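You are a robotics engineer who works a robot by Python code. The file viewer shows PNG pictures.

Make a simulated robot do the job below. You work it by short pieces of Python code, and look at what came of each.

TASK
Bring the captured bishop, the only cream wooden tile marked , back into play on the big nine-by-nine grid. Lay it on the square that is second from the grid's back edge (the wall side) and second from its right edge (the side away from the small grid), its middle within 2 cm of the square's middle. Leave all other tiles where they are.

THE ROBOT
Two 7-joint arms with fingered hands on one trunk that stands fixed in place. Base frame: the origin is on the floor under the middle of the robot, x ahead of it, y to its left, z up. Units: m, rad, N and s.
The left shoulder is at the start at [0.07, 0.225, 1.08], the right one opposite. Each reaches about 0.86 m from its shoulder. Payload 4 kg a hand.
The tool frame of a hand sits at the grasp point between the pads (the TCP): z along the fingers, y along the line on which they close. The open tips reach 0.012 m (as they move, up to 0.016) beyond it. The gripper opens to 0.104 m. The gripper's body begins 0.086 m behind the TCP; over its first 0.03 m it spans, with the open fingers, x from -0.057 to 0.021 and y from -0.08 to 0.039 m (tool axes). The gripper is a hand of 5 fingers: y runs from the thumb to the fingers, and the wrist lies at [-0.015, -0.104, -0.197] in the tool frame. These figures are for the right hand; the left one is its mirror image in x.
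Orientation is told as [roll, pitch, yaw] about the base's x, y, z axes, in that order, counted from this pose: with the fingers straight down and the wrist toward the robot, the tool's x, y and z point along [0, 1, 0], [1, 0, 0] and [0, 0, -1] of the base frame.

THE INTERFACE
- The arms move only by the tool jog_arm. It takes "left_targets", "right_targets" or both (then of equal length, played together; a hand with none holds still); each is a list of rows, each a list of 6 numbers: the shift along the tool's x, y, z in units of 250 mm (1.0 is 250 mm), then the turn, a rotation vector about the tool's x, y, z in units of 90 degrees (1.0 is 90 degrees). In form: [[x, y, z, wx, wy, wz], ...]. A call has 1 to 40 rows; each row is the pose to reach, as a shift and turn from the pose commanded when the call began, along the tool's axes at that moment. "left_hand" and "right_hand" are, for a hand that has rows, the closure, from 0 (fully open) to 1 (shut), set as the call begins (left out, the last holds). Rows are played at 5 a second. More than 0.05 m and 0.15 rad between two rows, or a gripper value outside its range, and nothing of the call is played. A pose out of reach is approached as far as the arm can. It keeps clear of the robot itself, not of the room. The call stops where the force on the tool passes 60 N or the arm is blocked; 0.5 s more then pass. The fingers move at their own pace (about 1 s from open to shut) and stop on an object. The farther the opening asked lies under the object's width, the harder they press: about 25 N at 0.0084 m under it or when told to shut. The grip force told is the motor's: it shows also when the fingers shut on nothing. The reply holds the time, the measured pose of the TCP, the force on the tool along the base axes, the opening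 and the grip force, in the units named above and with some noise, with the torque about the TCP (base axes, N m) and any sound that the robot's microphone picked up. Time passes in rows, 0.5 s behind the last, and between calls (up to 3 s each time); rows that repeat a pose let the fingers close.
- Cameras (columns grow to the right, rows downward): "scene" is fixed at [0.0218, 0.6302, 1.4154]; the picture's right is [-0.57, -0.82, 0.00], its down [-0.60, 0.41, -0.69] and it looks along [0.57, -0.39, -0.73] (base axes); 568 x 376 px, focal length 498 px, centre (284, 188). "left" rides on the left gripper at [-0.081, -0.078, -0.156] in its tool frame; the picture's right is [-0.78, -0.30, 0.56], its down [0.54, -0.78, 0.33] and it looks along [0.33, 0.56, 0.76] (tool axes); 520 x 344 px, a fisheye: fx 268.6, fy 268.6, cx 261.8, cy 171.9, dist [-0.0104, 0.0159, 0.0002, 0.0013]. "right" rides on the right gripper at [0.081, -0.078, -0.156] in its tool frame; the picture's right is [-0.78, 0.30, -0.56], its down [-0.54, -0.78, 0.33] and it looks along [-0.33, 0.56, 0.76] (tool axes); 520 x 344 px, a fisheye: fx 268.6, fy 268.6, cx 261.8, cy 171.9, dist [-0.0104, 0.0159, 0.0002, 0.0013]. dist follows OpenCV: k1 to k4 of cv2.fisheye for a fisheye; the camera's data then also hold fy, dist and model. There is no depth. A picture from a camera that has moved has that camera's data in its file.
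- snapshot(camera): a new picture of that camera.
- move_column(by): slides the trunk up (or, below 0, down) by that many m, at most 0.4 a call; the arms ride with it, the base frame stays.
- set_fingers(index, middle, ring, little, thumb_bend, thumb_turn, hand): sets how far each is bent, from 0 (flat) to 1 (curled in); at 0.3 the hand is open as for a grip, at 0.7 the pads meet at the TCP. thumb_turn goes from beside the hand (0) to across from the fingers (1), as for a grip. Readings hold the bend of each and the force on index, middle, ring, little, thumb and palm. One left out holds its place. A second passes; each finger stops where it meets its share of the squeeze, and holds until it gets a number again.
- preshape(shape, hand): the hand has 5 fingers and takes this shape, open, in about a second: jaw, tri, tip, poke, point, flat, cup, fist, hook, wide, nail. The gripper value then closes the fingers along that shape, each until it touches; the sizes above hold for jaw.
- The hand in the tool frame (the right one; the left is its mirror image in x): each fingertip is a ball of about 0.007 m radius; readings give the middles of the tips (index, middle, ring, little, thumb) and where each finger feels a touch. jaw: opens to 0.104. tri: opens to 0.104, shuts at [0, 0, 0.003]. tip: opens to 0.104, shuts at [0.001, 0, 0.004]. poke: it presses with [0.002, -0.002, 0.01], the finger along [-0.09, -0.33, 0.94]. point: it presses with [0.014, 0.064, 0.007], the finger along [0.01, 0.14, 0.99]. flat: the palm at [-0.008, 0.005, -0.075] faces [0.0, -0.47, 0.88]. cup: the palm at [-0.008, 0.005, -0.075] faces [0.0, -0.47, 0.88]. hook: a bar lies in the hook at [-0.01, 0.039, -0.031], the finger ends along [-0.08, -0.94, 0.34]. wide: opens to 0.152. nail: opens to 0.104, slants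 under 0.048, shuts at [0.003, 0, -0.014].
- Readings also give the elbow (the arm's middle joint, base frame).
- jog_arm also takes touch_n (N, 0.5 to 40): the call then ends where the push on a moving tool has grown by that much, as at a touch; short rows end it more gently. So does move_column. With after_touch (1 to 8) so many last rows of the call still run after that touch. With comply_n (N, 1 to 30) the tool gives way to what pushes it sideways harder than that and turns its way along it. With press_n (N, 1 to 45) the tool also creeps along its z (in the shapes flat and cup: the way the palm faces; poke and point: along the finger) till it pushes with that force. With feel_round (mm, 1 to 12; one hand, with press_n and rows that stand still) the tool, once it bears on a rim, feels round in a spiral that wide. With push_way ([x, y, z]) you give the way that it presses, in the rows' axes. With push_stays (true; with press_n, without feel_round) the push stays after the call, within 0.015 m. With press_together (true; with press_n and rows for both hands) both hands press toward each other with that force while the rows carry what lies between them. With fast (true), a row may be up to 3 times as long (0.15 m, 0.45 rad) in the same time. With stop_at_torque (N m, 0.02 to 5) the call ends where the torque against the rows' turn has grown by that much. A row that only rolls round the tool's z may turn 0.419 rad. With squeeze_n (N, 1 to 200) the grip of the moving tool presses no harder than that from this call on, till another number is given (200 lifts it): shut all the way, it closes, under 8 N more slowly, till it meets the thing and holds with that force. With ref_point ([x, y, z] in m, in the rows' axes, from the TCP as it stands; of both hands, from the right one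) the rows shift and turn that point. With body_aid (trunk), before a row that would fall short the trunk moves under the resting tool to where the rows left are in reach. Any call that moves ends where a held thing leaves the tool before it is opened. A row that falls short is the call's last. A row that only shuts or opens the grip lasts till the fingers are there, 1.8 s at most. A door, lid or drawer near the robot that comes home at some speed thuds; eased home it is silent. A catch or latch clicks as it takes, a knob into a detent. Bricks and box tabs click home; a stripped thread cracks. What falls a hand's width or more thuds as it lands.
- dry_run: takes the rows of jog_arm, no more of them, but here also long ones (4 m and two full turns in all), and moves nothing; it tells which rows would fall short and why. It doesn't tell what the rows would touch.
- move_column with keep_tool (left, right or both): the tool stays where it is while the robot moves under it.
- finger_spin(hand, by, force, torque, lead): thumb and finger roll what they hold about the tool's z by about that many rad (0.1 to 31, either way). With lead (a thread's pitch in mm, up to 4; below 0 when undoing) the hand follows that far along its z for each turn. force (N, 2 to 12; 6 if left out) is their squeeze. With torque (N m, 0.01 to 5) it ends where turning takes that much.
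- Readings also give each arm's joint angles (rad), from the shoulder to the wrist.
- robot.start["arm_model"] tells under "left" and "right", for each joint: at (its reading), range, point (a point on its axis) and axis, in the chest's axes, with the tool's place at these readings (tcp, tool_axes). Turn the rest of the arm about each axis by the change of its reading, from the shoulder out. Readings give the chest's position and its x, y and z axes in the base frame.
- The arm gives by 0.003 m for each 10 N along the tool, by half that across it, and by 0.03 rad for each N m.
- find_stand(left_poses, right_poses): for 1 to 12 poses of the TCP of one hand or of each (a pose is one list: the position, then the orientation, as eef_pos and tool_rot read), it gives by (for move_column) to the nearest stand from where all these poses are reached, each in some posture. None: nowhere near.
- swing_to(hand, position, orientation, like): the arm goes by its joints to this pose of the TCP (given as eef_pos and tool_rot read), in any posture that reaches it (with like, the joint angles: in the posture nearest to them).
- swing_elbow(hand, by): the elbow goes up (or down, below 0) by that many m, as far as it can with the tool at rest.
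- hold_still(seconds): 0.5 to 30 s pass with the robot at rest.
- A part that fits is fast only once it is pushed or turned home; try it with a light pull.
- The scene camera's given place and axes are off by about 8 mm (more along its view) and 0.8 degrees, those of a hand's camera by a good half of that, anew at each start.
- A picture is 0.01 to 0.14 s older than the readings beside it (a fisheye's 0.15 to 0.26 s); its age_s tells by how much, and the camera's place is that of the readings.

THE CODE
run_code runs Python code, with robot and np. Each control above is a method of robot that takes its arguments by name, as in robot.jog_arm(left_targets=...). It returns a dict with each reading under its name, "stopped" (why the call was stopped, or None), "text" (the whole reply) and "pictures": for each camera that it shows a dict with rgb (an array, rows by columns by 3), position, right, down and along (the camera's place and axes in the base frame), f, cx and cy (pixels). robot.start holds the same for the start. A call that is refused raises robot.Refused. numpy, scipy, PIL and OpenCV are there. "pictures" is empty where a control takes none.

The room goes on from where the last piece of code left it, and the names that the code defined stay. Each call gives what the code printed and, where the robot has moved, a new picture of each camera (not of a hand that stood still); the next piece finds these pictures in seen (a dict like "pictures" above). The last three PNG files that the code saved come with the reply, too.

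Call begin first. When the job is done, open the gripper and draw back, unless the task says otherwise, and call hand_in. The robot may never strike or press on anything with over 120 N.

Request:
begin()

```text
The code runs in /workdir/runs/start0.
time: 0.0
left_eef_pos: [0.3337, 0.5122, 0.9242]
left_tool_rot: [0.001, 0.001, 0.001]
left_ft_force: [-0.4, 0.0, 0.6]
left_moment: [0.01, -0.01, 0.02]
left_opening: 0.1033
left_grip_force: 0.0
left_shape: jaw
left_bend: [0.3, 0.3, 0.3, 0.3, 0.3, 0.97]
left_finger forces: [0.0, 0.0, 0.0, 0.0, 0.0, 0.1]
left_fingertips: [[-0.0057, 0.0582, 0.0033], [0.0114, 0.0584, 0.004], [0.0283, 0.0599, -0.0007], [0.043, 0.0567, -0.0194], [-0.0004, -0.0595, 0.0016]]
left_joint angles: [-0.525, 0.956, 1.164, 2.138, 1.34, -1.628, -0.007]
left_elbow: [-0.0098, 0.5046, 0.9232]
right_eef_pos: [0.5006, 0.0908, 0.9762]
right_tool_rot: [-0.001, 0.0, -0.002]
right_ft_force: [0.0, -0.4, -0.3]
right_moment: [-0.01, -0.01, -0.01]
right_opening: 0.1035
right_grip_force: 0.0
right_shape: jaw
right_bend: [0.3, 0.3, 0.3, 0.3, 0.3, 0.97]
right_finger forces: [0.0, 0.0, 0.0, 0.1, 0.0, 0.0]
right_fingertips: [[0.0058, 0.0583, 0.0035], [-0.0111, 0.0586, 0.0033], [-0.0281, 0.0581, -0.0003], [-0.0436, 0.0564, -0.0193], [-0.0003, -0.0589, 0.0018]]
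right_joint angles: [1.909, 0.089, -1.634, 1.7, -1.885, 1.524, -1.513]
right_elbow: [0.3829, -0.2333, 1.1905]
trunk travel left (down, up): [-0.575, 0.365]
chest position: [-0.0005, -0.0008, 1.08]
chest axes: [[1.0, 0.0, -0.0001], [0.0, 1.0, -0.0002], [0.0001, 0.0002, 1.0]]
at 0 s; pictures: scene, right, left
```

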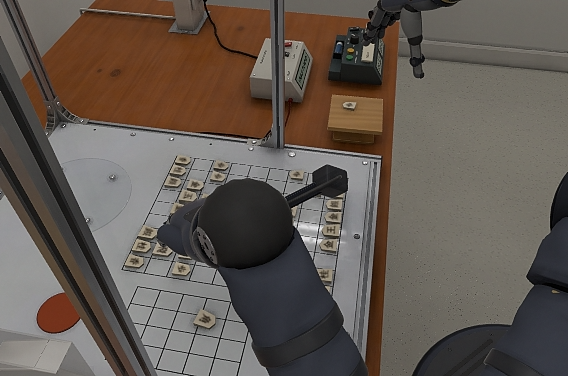

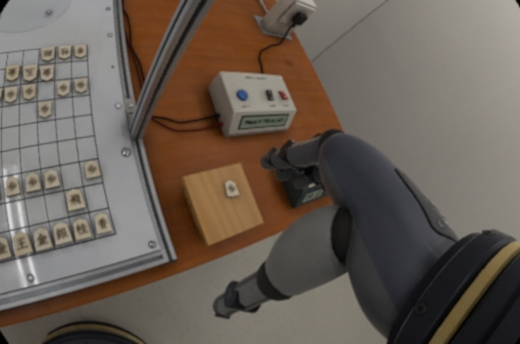

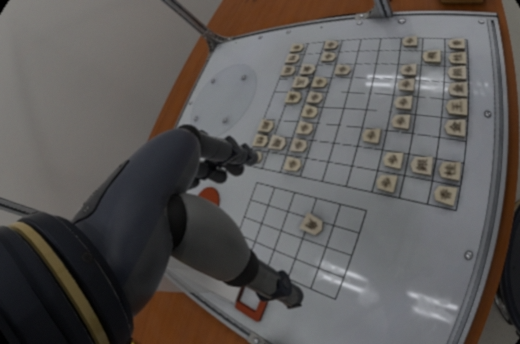

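```python
from PIL import Image
import cv2
P=robot.start['pictures']
for k,v in P.items():
    print(k,{a:b for a,b in v.items() if a!='rgb'})
    im=Image.fromarray(v['rgb']); im.resize((im.width*3,im.height*3),Image.LANCZOS).save(f'{k}0.png')
print({k:v for k,v in robot.start.items() if k not in('pictures','text')})
```

```text
scene {'position': array([0.0218, 0.6302, 1.4154]), 'right': array([-0.5698, -0.8218,  0.    ]), 'down': array([-0.5965,  0.4136, -0.6878]), 'along': array([ 0.5652, -0.3919, -0.7259]), 'f': 497.9, 'cx': 284.0, 'cy': 188.0, 'age_s': 0.09}
right {'position': array([0.4229, 0.1731, 1.1316]), 'right': array([ 0.2966, -0.7759,  0.5567]), 'down': array([-0.7771, -0.5349, -0.3316]), 'along': array([ 0.5551, -0.3343, -0.7616]), 'f': 268.6, 'cx': 261.8, 'cy': 171.9, 'fy': 268.6, 'dist': array([-0.0104,  0.0159,  0.0002,  0.0013]), 'model': 'fisheye', 'age_s': 0.21}
left {'position': array([0.2557, 0.4324, 1.0804]), 'right': array([-0.297 , -0.7756, -0.5569]), 'down': array([-0.7765,  0.5356, -0.3318]), 'along': array([ 0.5557,  0.3339, -0.7614]), 'f': 268.6, 'cx': 261.8, 'cy': 171.9, 'fy': 268.6, 'dist': array([-0.0104,  0.0159,  0.0002,  0.0013]), 'model': 'fisheye', 'age_s': 0.241}
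{'stopped': None, 'time': 0.0, 'left_eef_pos': [0.3337, 0.5122, 0.9242], 'left_tool_rot': [0.001, 0.001, 0.001], 'left_ft_force': [-0.4, 0.0, 0.6], 'left_moment': [0.01, -0.01, 0.02], 'left_opening': 0.1033, 'left_grip_force': 0.0, 'left_shape': 'jaw', 'left_bend': [0.3, 0.3, 0.3, 0.3, 0.3, 0.97], 'left_finger forces': [0.0, 0.0, 0.0, 0.0, 0.0, 0.1], 'left_fingertips': [[-0.0057, 0.0582, 0.0033], [0.0114, 0.0584, 0.004], [0.0283, 0.0599, -0.0007], [0.043, 0.0567, -0.0194], [-0.0004, -0.0595, 0.0016]], 'left_joint angles': [-0.525, 0.956, 1.164, 2.138, 1.34, -1.628, -0.007], 'left_elbow': [-0.0098, 0.5046, 0.9232], 'right_eef_pos': [0.5006, 0.0908, 0.9762], 'right_tool_rot': [-0.001, 0.0, -0.002], 'right_ft_force': [0.0, -0.4, -0.3], 'right_moment': [-0.01, -0.01, -0.01], 'right_opening': 0.1035, 'right_grip_force': 0.0, 'right_shape': 'jaw', 'right_bend': [0.3, 0.3, 0.3, 0.3, 0.3, 0.97], 'right_finger forces': [0.0, 0.0, 0.0, 0.1, 0.0, 0.0], 'right_fingertips': [[0.0058, 0.0583, 0.0035], [-0.0111, 0.0586, 0.0033], [-0.0281, 0.0581, -0.0003], [-0.0436, 0.0564, -0.0193], [-0.0003, -0.0589, 0.0018]], 'right_joint angles': [1.909, 0.089, -1.634, 1.7, -1.885, 1.524, -1.513], 'right_elbow': [0.3829, -0.2333, 1.1905], 'trunk travel left (down, up)': [-0.575, 0.365], 'chest position': [-0.0005, -0.0008, 1.08], 'chest axes': [[1.0, 0.0, -0.0001], [0.0, 1.0, -0.0002], [0.0001, 0.0002, 1.0]], 'arm_model': {'left': {'at': [-0.52587, 0.95731, 1.16344, 2.1375, 1.34076, -1.62909, -0.0075], 'range': [[-1.15192, 2.96706], [-0.40143, 2.56563], [-2.56563, 2.56563], [0.03491, 2.51327], [-2.86234, 2.86234], [-2.00713, 2.00713], [-3.00197, 3.00197]], 'point': [[0.0699, 0.1548, 0.0001], [0.0699, 0.2248, 0.0001], [0.0413, 0.3057, -0.0492], [-0.0111, 0.5052, -0.1551], [0.0674, 0.5253, -0.0945],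 [0.228, 0.5268, 0.042], [0.2611, 0.5268, -0.0019]], 'axis': [[0.0, -1.0, -0.0002], [0.865, 0.0001, -0.5018], [0.2889, -0.8177, 0.4978], [0.6316, -0.228, -0.741], [-0.7621, -0.0069, -0.6474], [0.0053, -1.0, 0.0044], [-0.6019, 0.0003, 0.7985]], 'slides': [False, False, False, False, False, False, False], 'tcp': [0.3325, 0.5117, -0.1552], 'tool_axes': [[0.0007, 1.0, 0.0002], [1.0, -0.0007, 0.0002], [0.0002, 0.0002, -1.0]]}, 'right': {'at': [1.91009, 0.08971, -1.63293, 1.6996, -1.88496, 1.52437, -1.51372], 'range': [[-1.15192, 2.96706], [-0.40143, 2.56563], [-2.56563, 2.56563], [0.03491, 2.51327], [-2.86234, 2.86234], [-2.00713, 2.00713], [-3.00197, 3.00197]], 'point': [[0.0699, -0.1552, 0.0], [0.0699, -0.2252, 0.0], [0.1628, -0.2341, 0.0328], [0.3819, -0.235, 0.1089], [0.3992, -0.1353, 0.1083], [0.3957, 0.075, 0.0934], [0.4288, 0.075, 0.0495]], 'axis': [[0.0, -1.0, -0.0002], [0.3329, 0.0002, -0.943], [0.9392, -0.0897, 0.3315], [-0.327, 0.0616, 0.943], [-0.0164, 0.9973, -0.0709], [-0.7975, -0.0558, -0.6007], [0.6016, -0.0002, -0.7988]], 'slides': [False, False, False, False, False, False, False], 'tcp': [0.5001, 0.09, -0.1039], 'tool_axes': [[0.001, 1.0, 0.0005], [1.0, -0.001, -0.0002], [-0.0002, 0.0005, -1.0]]}}}
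at 0 s; pictures: scene0.png, right0.png, left0.png
```

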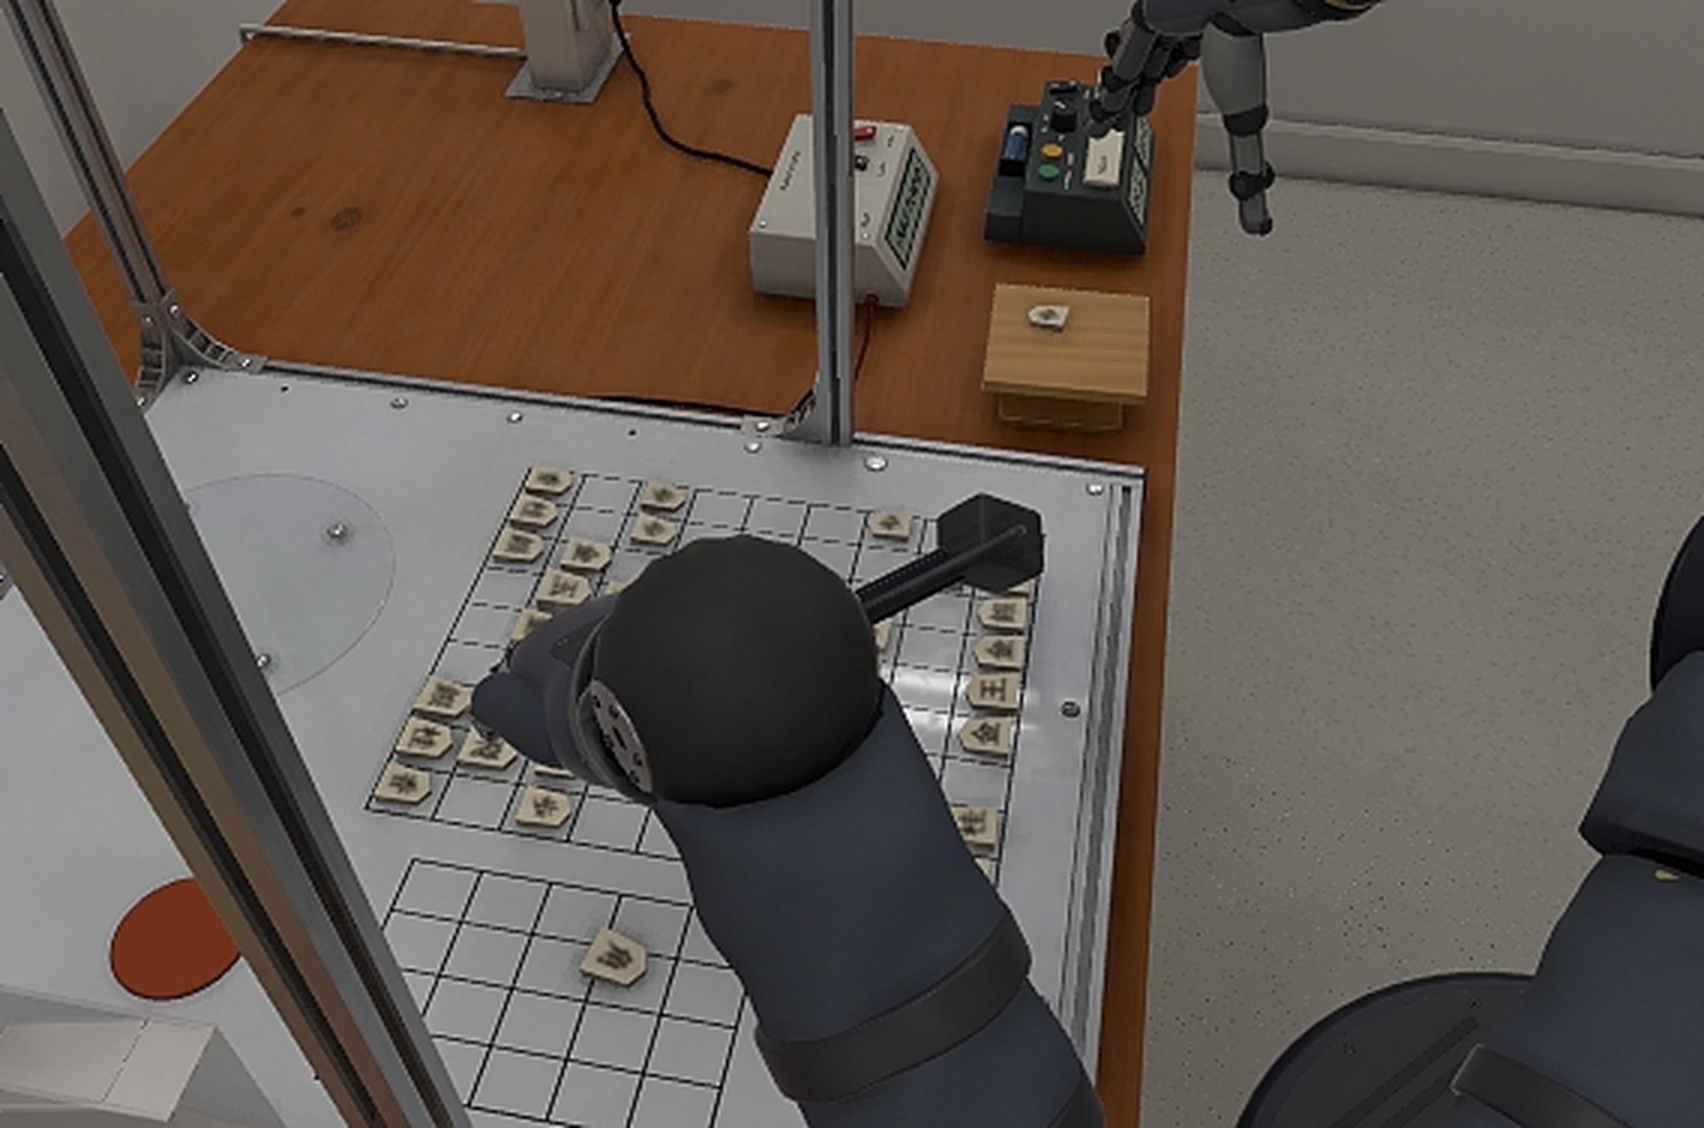

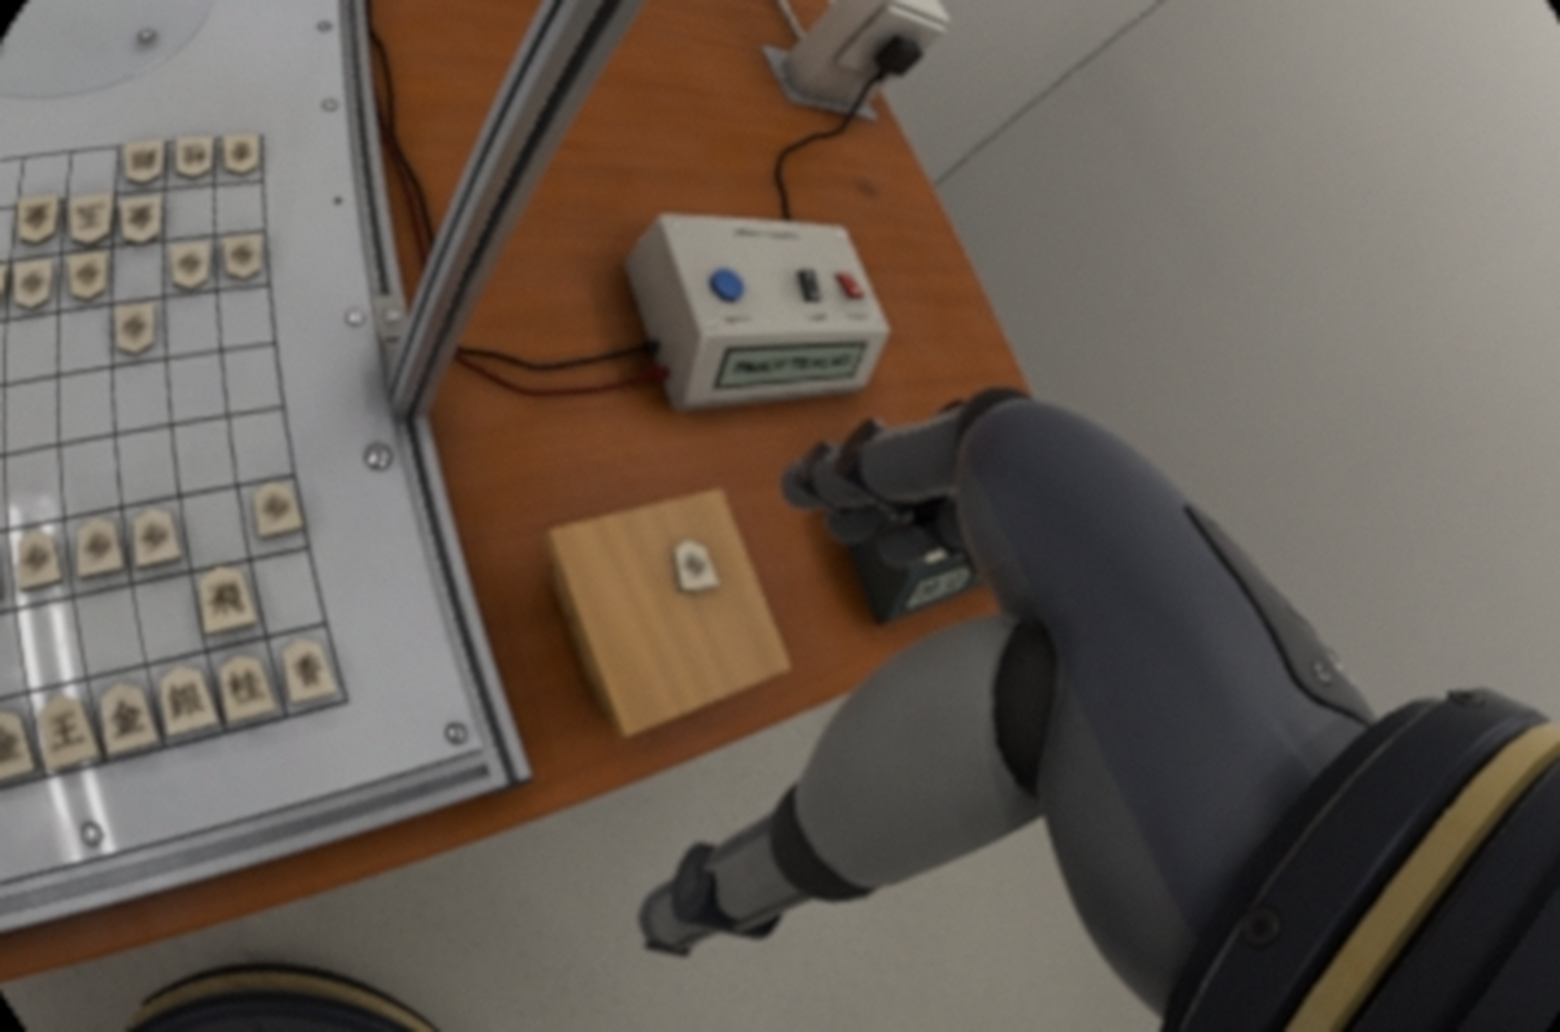

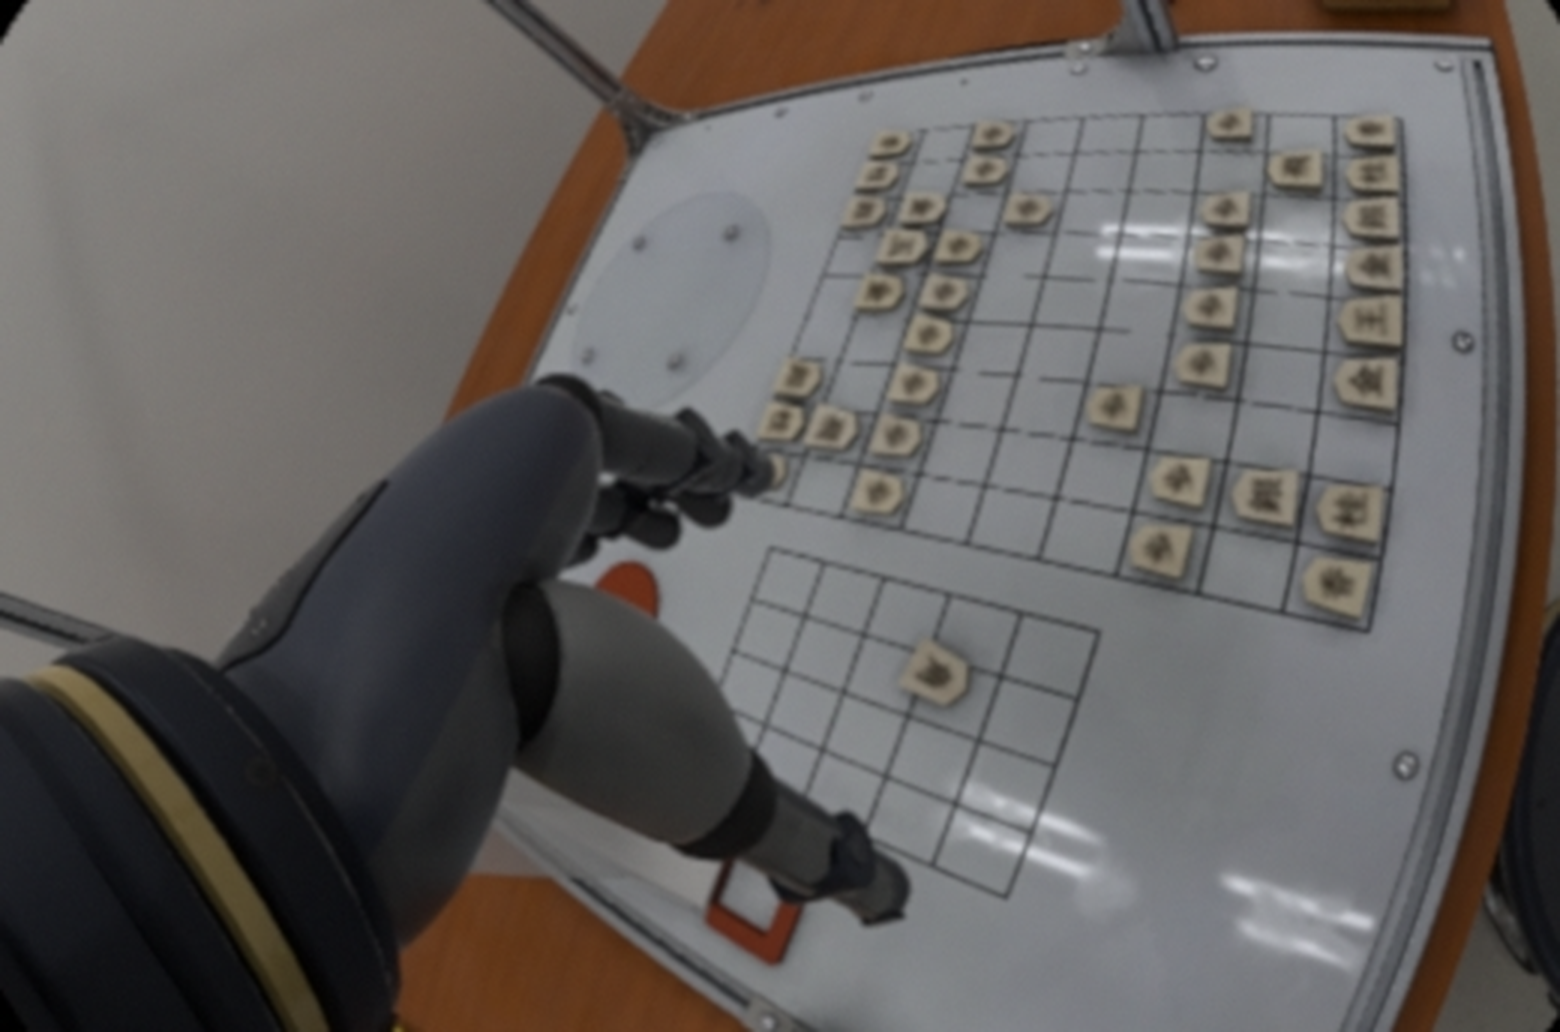

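```python
from scipy.spatial.transform import Rotation as Rot
from scipy.optimize import least_squares
def camR(c): return np.stack([c['right'],c['down'],c['along']],1)
def ray(c,u,v):
    if c.get('model')=='fisheye':
        K=np.array([[c['f'],0,c['cx']],[0,c['fy'],c['cy']],[0,0,1.]])
        x=(u-c['cx'])/c['f'];y=(v-c['cy'])/c['fy'];td=np.hypot(x,y);k=c['dist'];t=td
        for _ in range(20):
            t=td/(1+k[0]*t**2+k[1]*t**4+k[2]*t**6+k[3]*t**8)
        d=np.array([x/td*np.sin(t),y/td*np.sin(t),np.cos(t)]) if td>1e-9 else np.array([0,0,1.])
    else:
        d=np.array([(u-c['cx'])/c['f'],(v-c['cy'])/c['f'],1.]);d/=np.linalg.norm(d)
    d=camR(c)@d
    return np.array(c['position']),d/np.linalg.norm(d)
def proj(c,p):
    p=np.asarray(p,float)
    q=(p-c['position'])@camR(c)
    if c.get('model')=='fisheye':
        r=np.hypot(q[...,0],q[...,1]);t=np.arctan2(r,q[...,2]);k=c['dist']
        td=t*(1+k[0]*t**2+k[1]*t**4+k[2]*t**6+k[3]*t**8)
        s=td/np.maximum(r,1e-12)
        return np.stack([c['cx']+c['f']*q[...,0]*s,c['cy']+c['fy']*q[...,1]*s],-1)
    return np.stack([c['cx']+c['f']*q[...,0]/q[...,2],c['cy']+c['f']*q[...,1]/q[...,2]],-1)
def tri(obs):
    A=np.zeros((3,3));b=np.zeros(3);rs=[]
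    for c,u,v in obs:
        o,d=ray(c,u,v);M=np.eye(3)-np.outer(d,d);A+=M;b+=M@o;rs.append((o,M))
    p=np.linalg.solve(A,b)
    return p,[round(float(np.linalg.norm(M@(p-o))),4) for o,M in rs]
def onz(c,u,v,z):
    o,d=ray(c,u,v);return o+d*(z-o[2])/d[2]
S,Rr,L=P['scene'],P['right'],P['left']
def t3(*obs): 
    return tri([(c,(u+.5)/3-.5,(v+.5)/3-.5) for c,u,v in obs])
np.set_printoptions(precision=4,suppress=True)
print('bishop',t3((S,615,957),(L,935,675)))
print('grid back right',t3((S,530,466),(Rr,262,134),(L,880,132)))
print('grid front right',t3((Rr,347,703),(L,1402,117)))
print('screw near post',t3((S,876,463),(Rr,377,457),(L,1205,63)))
print('screw front right',t3((S,1095,488),(Rr,456,733),(L,1444,66)))
print('screw front mid',t3((S,1070,709),(Rr,92,833),(L,1463,342)))
print('screw disc',t3((S,337,531),(Rr,147,37),(L,732,233)))
print('small grid corner',t3((S,413,858),(L,771,547)))
print('post base',t3((S,836,443),(Rr,408,418),(L,1160,50)))
print('pawn stand',t3((S,1048,317),(Rr,695,566)))
```

```text
bishop (array([0.3639, 0.5247, 0.7909]), [0.0018, 0.0018])
grid back right (array([0.7053, 0.406 , 0.7657]), [0.0091, 0.003, 0.0076])
grid front right (array([0.4785, 0.1772, 0.7529]), [0.0035, 0.0035])
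screw near post (array([0.5855, 0.2253, 0.764 ]), [0.0097, 0.0036, 0.0094])
screw front right (array([0.4903, 0.1258, 0.763 ]), [0.0097, 0.0025, 0.0096])
screw front mid (array([0.3667, 0.2499, 0.7632]), [0.0073, 0.0031, 0.0087])
screw disc (array([0.7173, 0.5281, 0.7663]), [0.0099, 0.0038, 0.0081])
small grid corner (array([0.4715, 0.5795, 0.779 ]), [0.0047, 0.0047])
post base (array([0.6229, 0.2287, 0.7536]), [0.0104, 0.0091, 0.0106])
pawn stand (array([0.6044, 0.0676, 0.8098]), [0.0013, 0.0013])
at 0 s; pictures: none, as the robot has not moved
```

```python
def o3(c,u,v,z=0.768): return onz(c,(u+.5)/3-.5,(v+.5)/3-.5,z)
print('left post bracket',o3(L,768,1020))
print('back right corner',o3(L,640,130),o3(S,165,370))
print('front right corner',o3(L,1492,42),o3(S,1145,468))
print('red disc',o3(S,180,940))
def topview(c,z,cen=(0.45,0.45),half=0.5,res=0.001,yaw=np.pi/4):
    b=np.array([np.cos(yaw),np.sin(yaw),0]);r=np.array([np.sin(yaw),-np.cos(yaw),0])
    n=int(round(2*half/res));g=(np.arange(n)-n/2)*res
    X,Y=np.meshgrid(g,g)
    pts=np.array([cen[0],cen[1],z])+X[...,None]*r-Y[...,None]*b
    uv=proj(c,pts).astype(np.float32)
    return cv2.remap(c['rgb'],uv[...,0],uv[...,1],cv2.INTER_CUBIC)
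Image.fromarray(np.hstack([topview(L,0.768,res=0.00125),topview(S,0.768,res=0.00125)])).save('top.png')
```

```text
left post bracket [0.2565 0.6672 0.768 ]
back right corner [0.93  0.568 0.768] [0.9434 0.5616 0.768 ]
front right corner [0.4772 0.1068 0.768 ] [0.4899 0.0796 0.768 ]
red disc [0.5061 0.6894 0.768 ]
at 0 s; pictures: top.png
```

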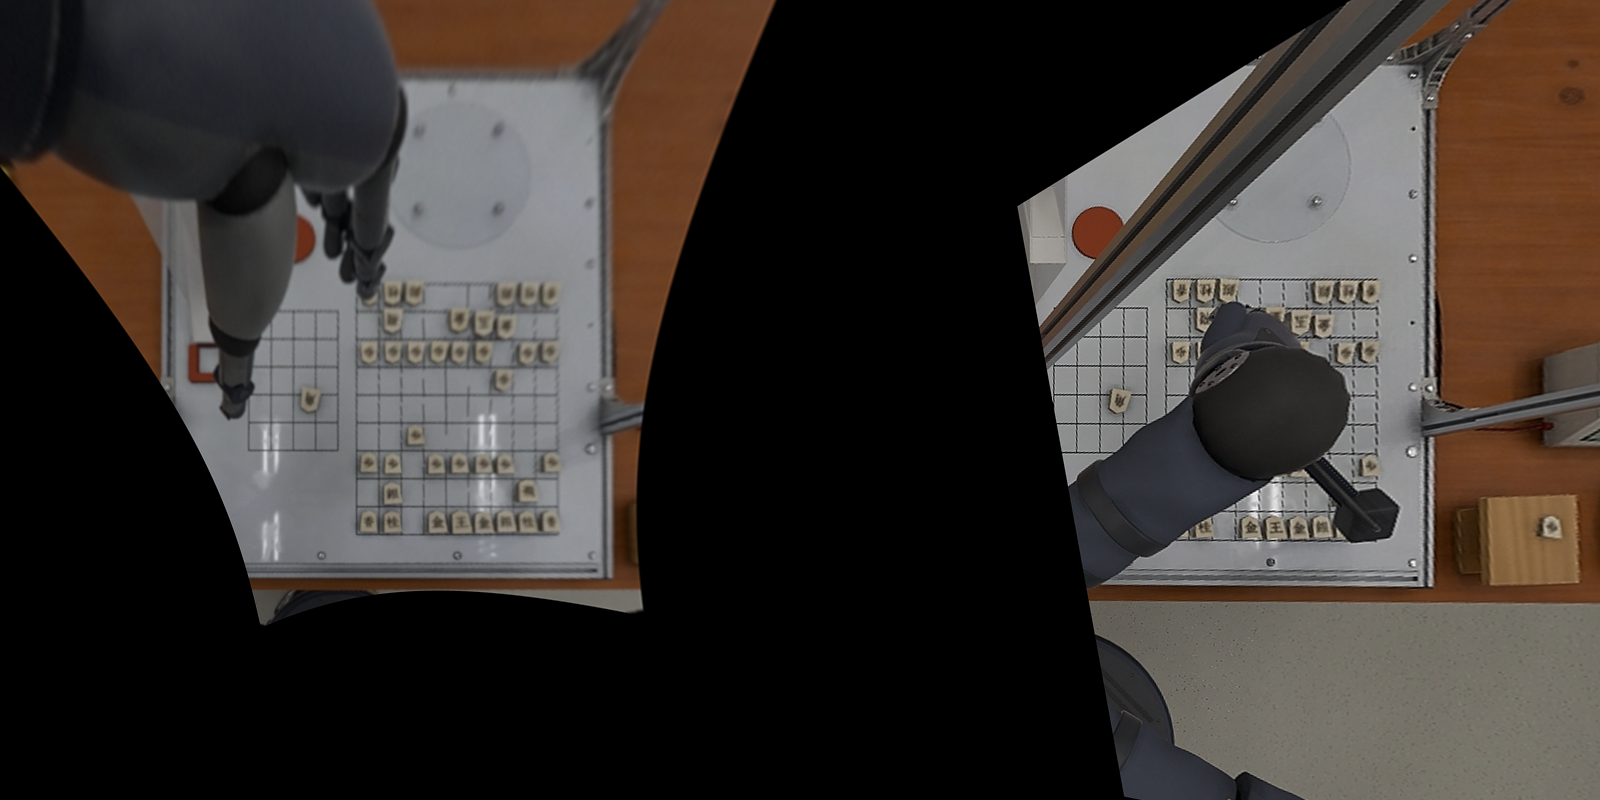

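```python
for u,v in [(0,110),(470,1128),(0,440),(355,1128)]:
    o,d=ray(S,u/3,v/3);print(u,v,np.degrees(np.arctan2(d[1],d[0])),o+d*(0.2/np.hypot(d[0],d[1])))
R0=np.array([[0,1,0],[1,0,0],[0,0,-1.]]).T
def Rof(rpy): return Rot.from_euler('xyz',rpy).as_matrix()@R0
last=dict(robot.start)
def upd(r):
    global last
    for k,v in r.items(): last[k]=v
    return r
def pose(h='left'): return np.array(last[h+'_eef_pos']),Rof(last[h+'_tool_rot'])
cmd={'left':(np.array([0.3332,0.5117,0.9245]),Rof([0,0,0])),'right':(np.array([0.5004,0.0904,0.9762]),Rof([0,0,0]))}
def rows_to(p,R,h='left',step=0.02,astep=0.08,frm=None,n=None):
    p0,Ra=frm if frm is not None else cmd[h]
    dp=Ra.T@(np.array(p)-p0);rv=Rot.from_matrix(Ra.T@R).as_rotvec()
    if n is None: n=max(1,int(np.ceil(max(np.linalg.norm(dp)/step,np.linalg.norm(rv)/astep))))
    return [list(map(float,np.r_[dp*(i/n)/0.25,rv*(i/n)/(np.pi/2)])) for i in range(1,n+1)]
def brief(r,h='left'):
    print('t',r.get('time'),'stopped',r.get('stopped'),*[f"{k}={r.get(h+'_'+k)}" for k in('eef_pos','tool_rot','ft_force','opening','grip_force','finger forces','elbow')])
def go(p,rpy,h='left',step=0.02,astep=0.08,hold=0,grip=None,quiet=False,**kw):
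    R=Rof(np.radians(rpy));rows=rows_to(p,R,h,step,astep);rows+= [rows[-1]]*hold
    a={h+'_targets':rows}
    if grip is not None:a[h+'_hand']=grip
    r=upd(robot.jog_arm(**a,**kw))
    if r['stopped'] or 'press_n' in kw: cmd[h]=pose(h)
    else: cmd[h]=(np.array(p,float),R)
    if not quiet: brief(r,h)
    return r
AM=robot.start['arm_model']
def fk(q,h='left'):
    m=AM[h];T=np.eye(4);pts=[]
    for i in range(7):
        p=np.array(m['point'][i]);a=np.array(m['axis'][i]);a/=np.linalg.norm(a)
        pts.append(T[:3,:3]@p+T[:3,3])
        Ri=Rot.from_rotvec(a*(q[i]-m['at'][i])).as_matrix();Ti=np.eye(4);Ti[:3,:3]=Ri;Ti[:3,3]=p-Ri@p;T=T@Ti
    c=np.array(last['chest position'])
    return np.array(pts)+c,T[:3,:3]@np.array(m['tcp'])+T[:3,3]+c,T[:3,:3]@np.array(m['tool_axes']).T
print(fk(last['left_joint angles']))
def save(c,name,s=3,box=None):
    im=Image.fromarray(c['rgb'])
    if box: im=im.crop(box)
    im.resize((im.width*s,im.height*s),Image.LANCZOS).save(name)
r=robot.dry_run(left_targets=rows_to([0.632,0.403,0.79],Rof(np.radians([0,0,-45]))));print(r['text'])
r=robot.dry_run(left_targets=rows_to([0.364,0.525,0.78],Rof(np.radians([0,0,-57]))));print(r['text'])
```

```text
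0 110 -2.6108119239373266 [0.2216 0.6211 1.319 ]
470 1128 -3.012790530169717 [0.2215 0.6197 1.0101]
0 440 2.590454570762444 [0.2216 0.6392 1.2732]
355 1128 4.072910932801194 [0.2213 0.6444 1.0441]
(array([[ 0.0694,  0.154 ,  1.0801],
       [ 0.0694,  0.224 ,  1.0801],
       [ 0.0408,  0.3048,  1.0307],
       [-0.0117,  0.5042,  0.9245],
       [ 0.0667,  0.5244,  0.9852],
       [ 0.2271,  0.526 ,  1.122 ],
       [ 0.2604,  0.5261,  1.0781]]), array([0.3322, 0.511 , 0.925 ]), array([[-0.0008,  1.    ,  0.0027],
       [ 1.    ,  0.0008, -0.0002],
       [-0.0002,  0.0027, -1.    ]]))
every row is in reach
left fingertips at the last pose, as now bent (base frame): [[0.668, 0.358, 0.787], [0.681, 0.369, 0.786], [0.694, 0.38, 0.79], [0.702, 0.393, 0.809], [0.59, 0.445, 0.788]]
every row is in reach
left fingertips at the last pose, as now bent (base frame): [[0.39, 0.473, 0.777], [0.405, 0.482, 0.776], [0.42, 0.49, 0.78], [0.43, 0.501, 0.799], [0.331, 0.575, 0.778]]
at 0 s; pictures: scene
```

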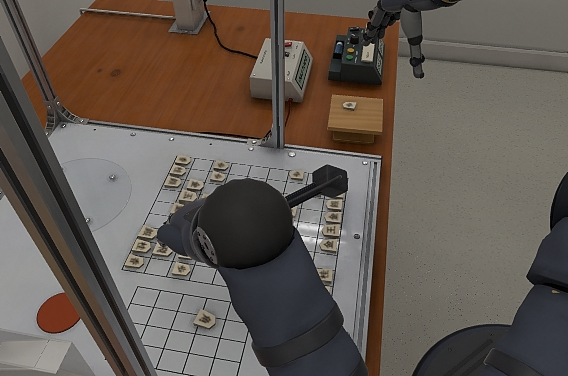

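```python
views=[('v0',L)]
r=upd(robot.preshape(shape='nail',hand='left'));print(r['text'])
def shot(name,cam='left'):
    robot.hold_still(seconds=0.5)
    r=robot.snapshot(camera=cam);c=r['pictures'][cam]
    if cam=='left':views.append((name,c))
    return c
r=go([0.37,0.50,0.85],[0,0,0])
c=shot('v1');save(c,'a.png')
print(r['left_fingertips'],r['left_joint angles'])
```

```text
time: 0.9
left_eef_pos: [0.3336, 0.5122, 0.9243]
left_tool_rot: [0.001, 0.001, 0.001]
left_ft_force: [-0.3, -0.3, 0.5]
left_moment: [-0.01, 0.01, 0.02]
left_opening: 0.1031
left_grip_force: 0.0
left_shape: nail
left_bend: [0.31, 0.9, 0.92, 0.92, 0.3, 0.97]
left_finger forces: [0.0, 0.1, 0.0, 0.1, 0.0, 0.0]
left_fingertips: [[-0.0003, 0.0579, 0.0027], [0.0087, -0.0032, -0.0431], [0.0241, -0.0075, -0.0507], [0.0372, -0.0089, -0.0549], [-0.0004, -0.0595, 0.0016]]
left_joint angles: [-0.525, 0.956, 1.164, 2.138, 1.34, -1.628, -0.007]
left_elbow: [-0.0098, 0.5046, 0.9232]
right_eef_pos: [0.5005, 0.0908, 0.9763]
right_tool_rot: [-0.001, 0.0, -0.002]
right_ft_force: [0.1, -1.2, -1.2]
right_moment: [-0.01, -0.02, 0.03]
right_opening: 0.1035
right_grip_force: 0.0
right_shape: jaw
right_bend: [0.3, 0.3, 0.3, 0.3, 0.3, 0.97]
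right_finger forces: [0.1, 0.0, 0.0, 0.1, 0.0, 0.1]
right_fingertips: [[0.0058, 0.0583, 0.0035], [-0.0111, 0.0586, 0.0033], [-0.0281, 0.0581, -0.0003], [-0.0436, 0.0564, -0.0193], [-0.0003, -0.0589, 0.0018]]
right_joint angles: [1.909, 0.089, -1.634, 1.7, -1.885, 1.524, -1.513]
right_elbow: [0.3829, -0.2333, 1.1905]
trunk travel left (down, up): [-0.575, 0.365]
chest position: [-0.0005, -0.0009, 1.08]
chest axes: [[1.0, 0.0, -0.0001], [0.0, 1.0, -0.0002], [0.0001, 0.0002, 1.0]]
t 2.4 stopped None eef_pos=[0.372, 0.5014, 0.8503] tool_rot=[0.0, 0.003, -0.001] ft_force=[-0.5, -0.2, -0.1] opening=0.1039 grip_force=0.0 finger forces=[0.0, 0.1, 0.0, 0.1, 0.1, 0.1] elbow=[-0.0114, 0.4946, 0.9091]
[[-0.001, 0.0575, 0.0017], [0.0094, -0.0023, -0.0469], [0.0245, -0.0066, -0.0549], [0.0353, -0.0078, -0.0605], [0.0004, -0.0597, 0.0019]] [-0.52, 0.922, 0.895, 2.103, 1.185, -1.407, -0.002]
at 3 s; pictures: scene, left, a.png
```

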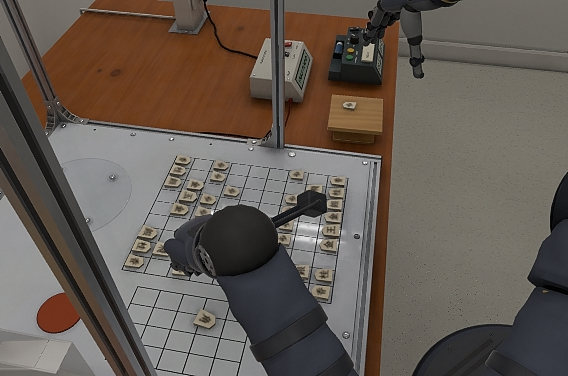

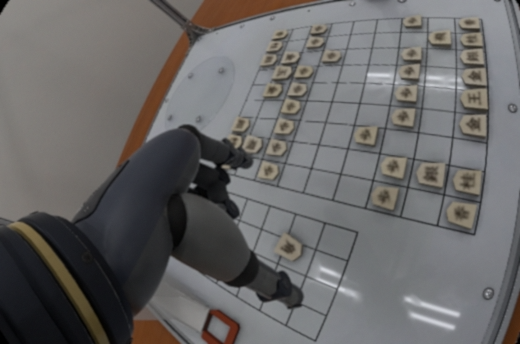

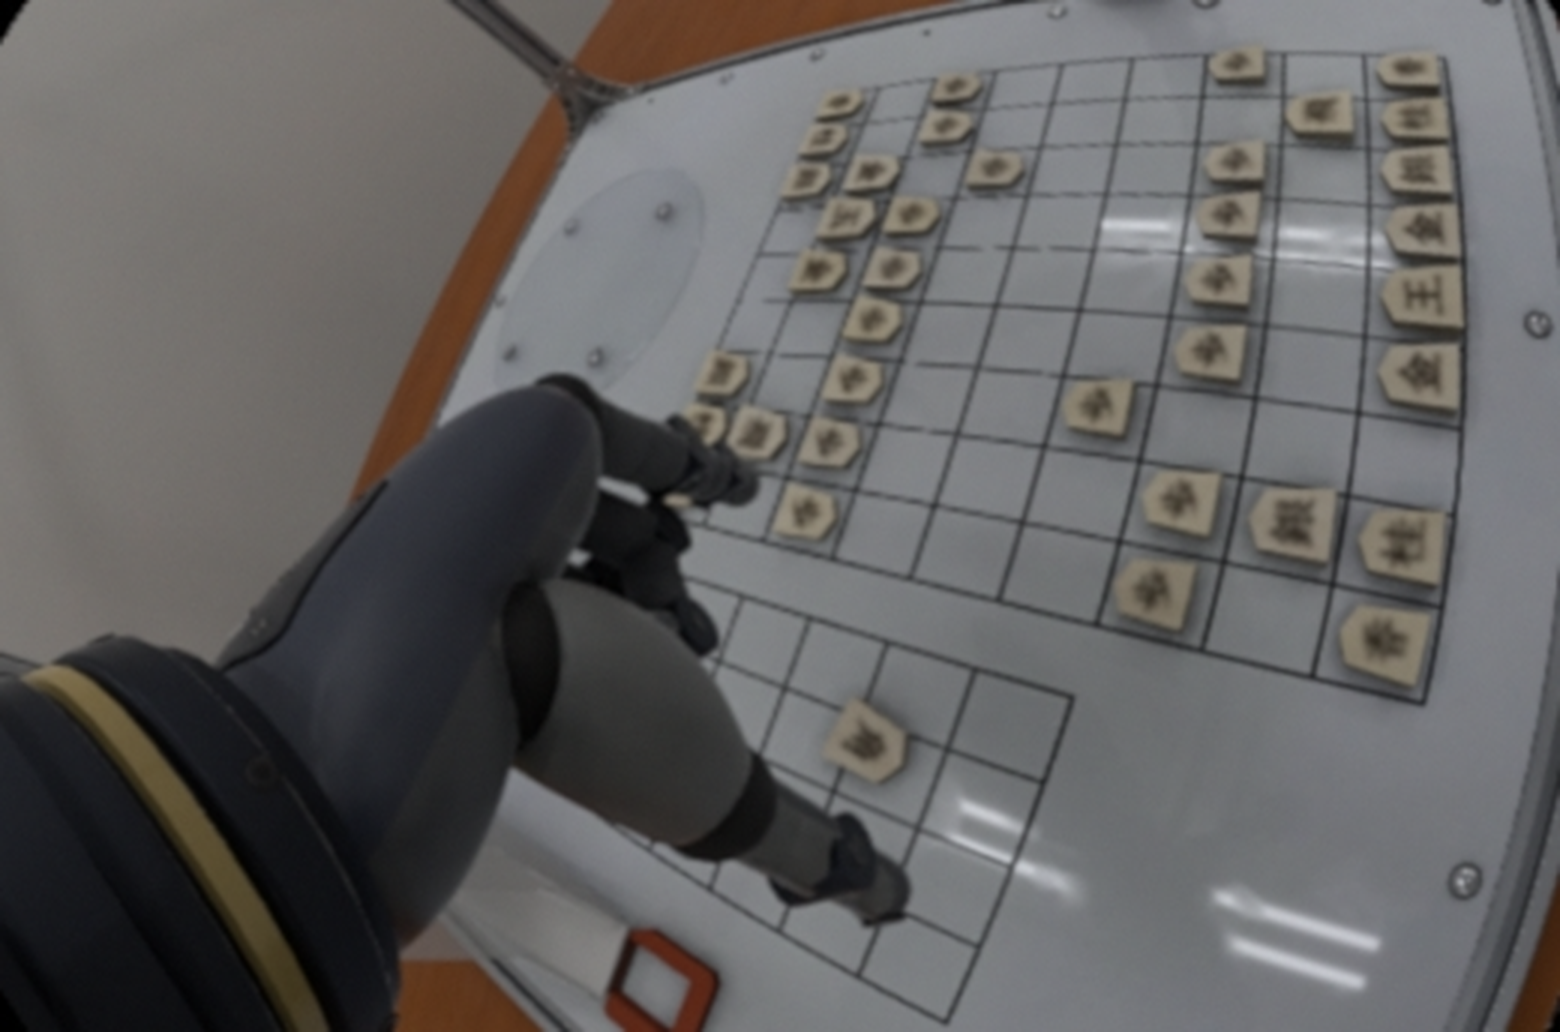

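```python
r=go([0.42,0.55,0.85],[0,0,30]);c=shot('v2');save(c,'a.png')
r=go([0.52,0.44,0.86],[0,0,0]);c=shot('v3');save(c,'b.png')
r=go([0.60,0.41,0.86],[0,0,-40]);c=shot('v4');save(c,'c.png')
print(fk(last['left_joint angles'])[0])
```

```text
t 4.9 stopped None eef_pos=[0.4197, 0.5525, 0.8502] tool_rot=[0.0, -0.003, 0.521] ft_force=[0.1, 0.0, 0.2] opening=0.1039 grip_force=0.0 finger forces=[0.0, 0.0, 0.1, 0.0, 0.1, 0.0] elbow=[0.0316, 0.5196, 0.9398]
t 7.4 stopped None eef_pos=[0.5177, 0.4418, 0.8598] tool_rot=[0.001, 0.006, 0.003] ft_force=[1.2, 0.0, 0.3] opening=0.1039 grip_force=0.0 finger forces=[0.1, 0.0, 0.0, 0.1, 0.1, 0.0] elbow=[0.1196, 0.5404, 0.9906]
t 10.1 stopped None eef_pos=[0.6007, 0.4129, 0.859] tool_rot=[-0.003, 0.004, -0.702] ft_force=[0.4, 0.3, -0.3] opening=0.1039 grip_force=0.1 finger forces=[0.1, 0.1, 0.1, 0.0, 0.0, 0.0] elbow=[0.2348, 0.4823, 0.9579]
[[0.07   0.1559 1.0801]
 [0.07   0.2259 1.0801]
 [0.1148 0.3046 1.0402]
 [0.2362 0.4837 0.9568]
 [0.3333 0.4974 0.9818]
 [0.5302 0.4916 1.0569]
 [0.5553 0.4702 1.0129]]
at 11 s; pictures: scene, left, a.png, b.png, c.png
```

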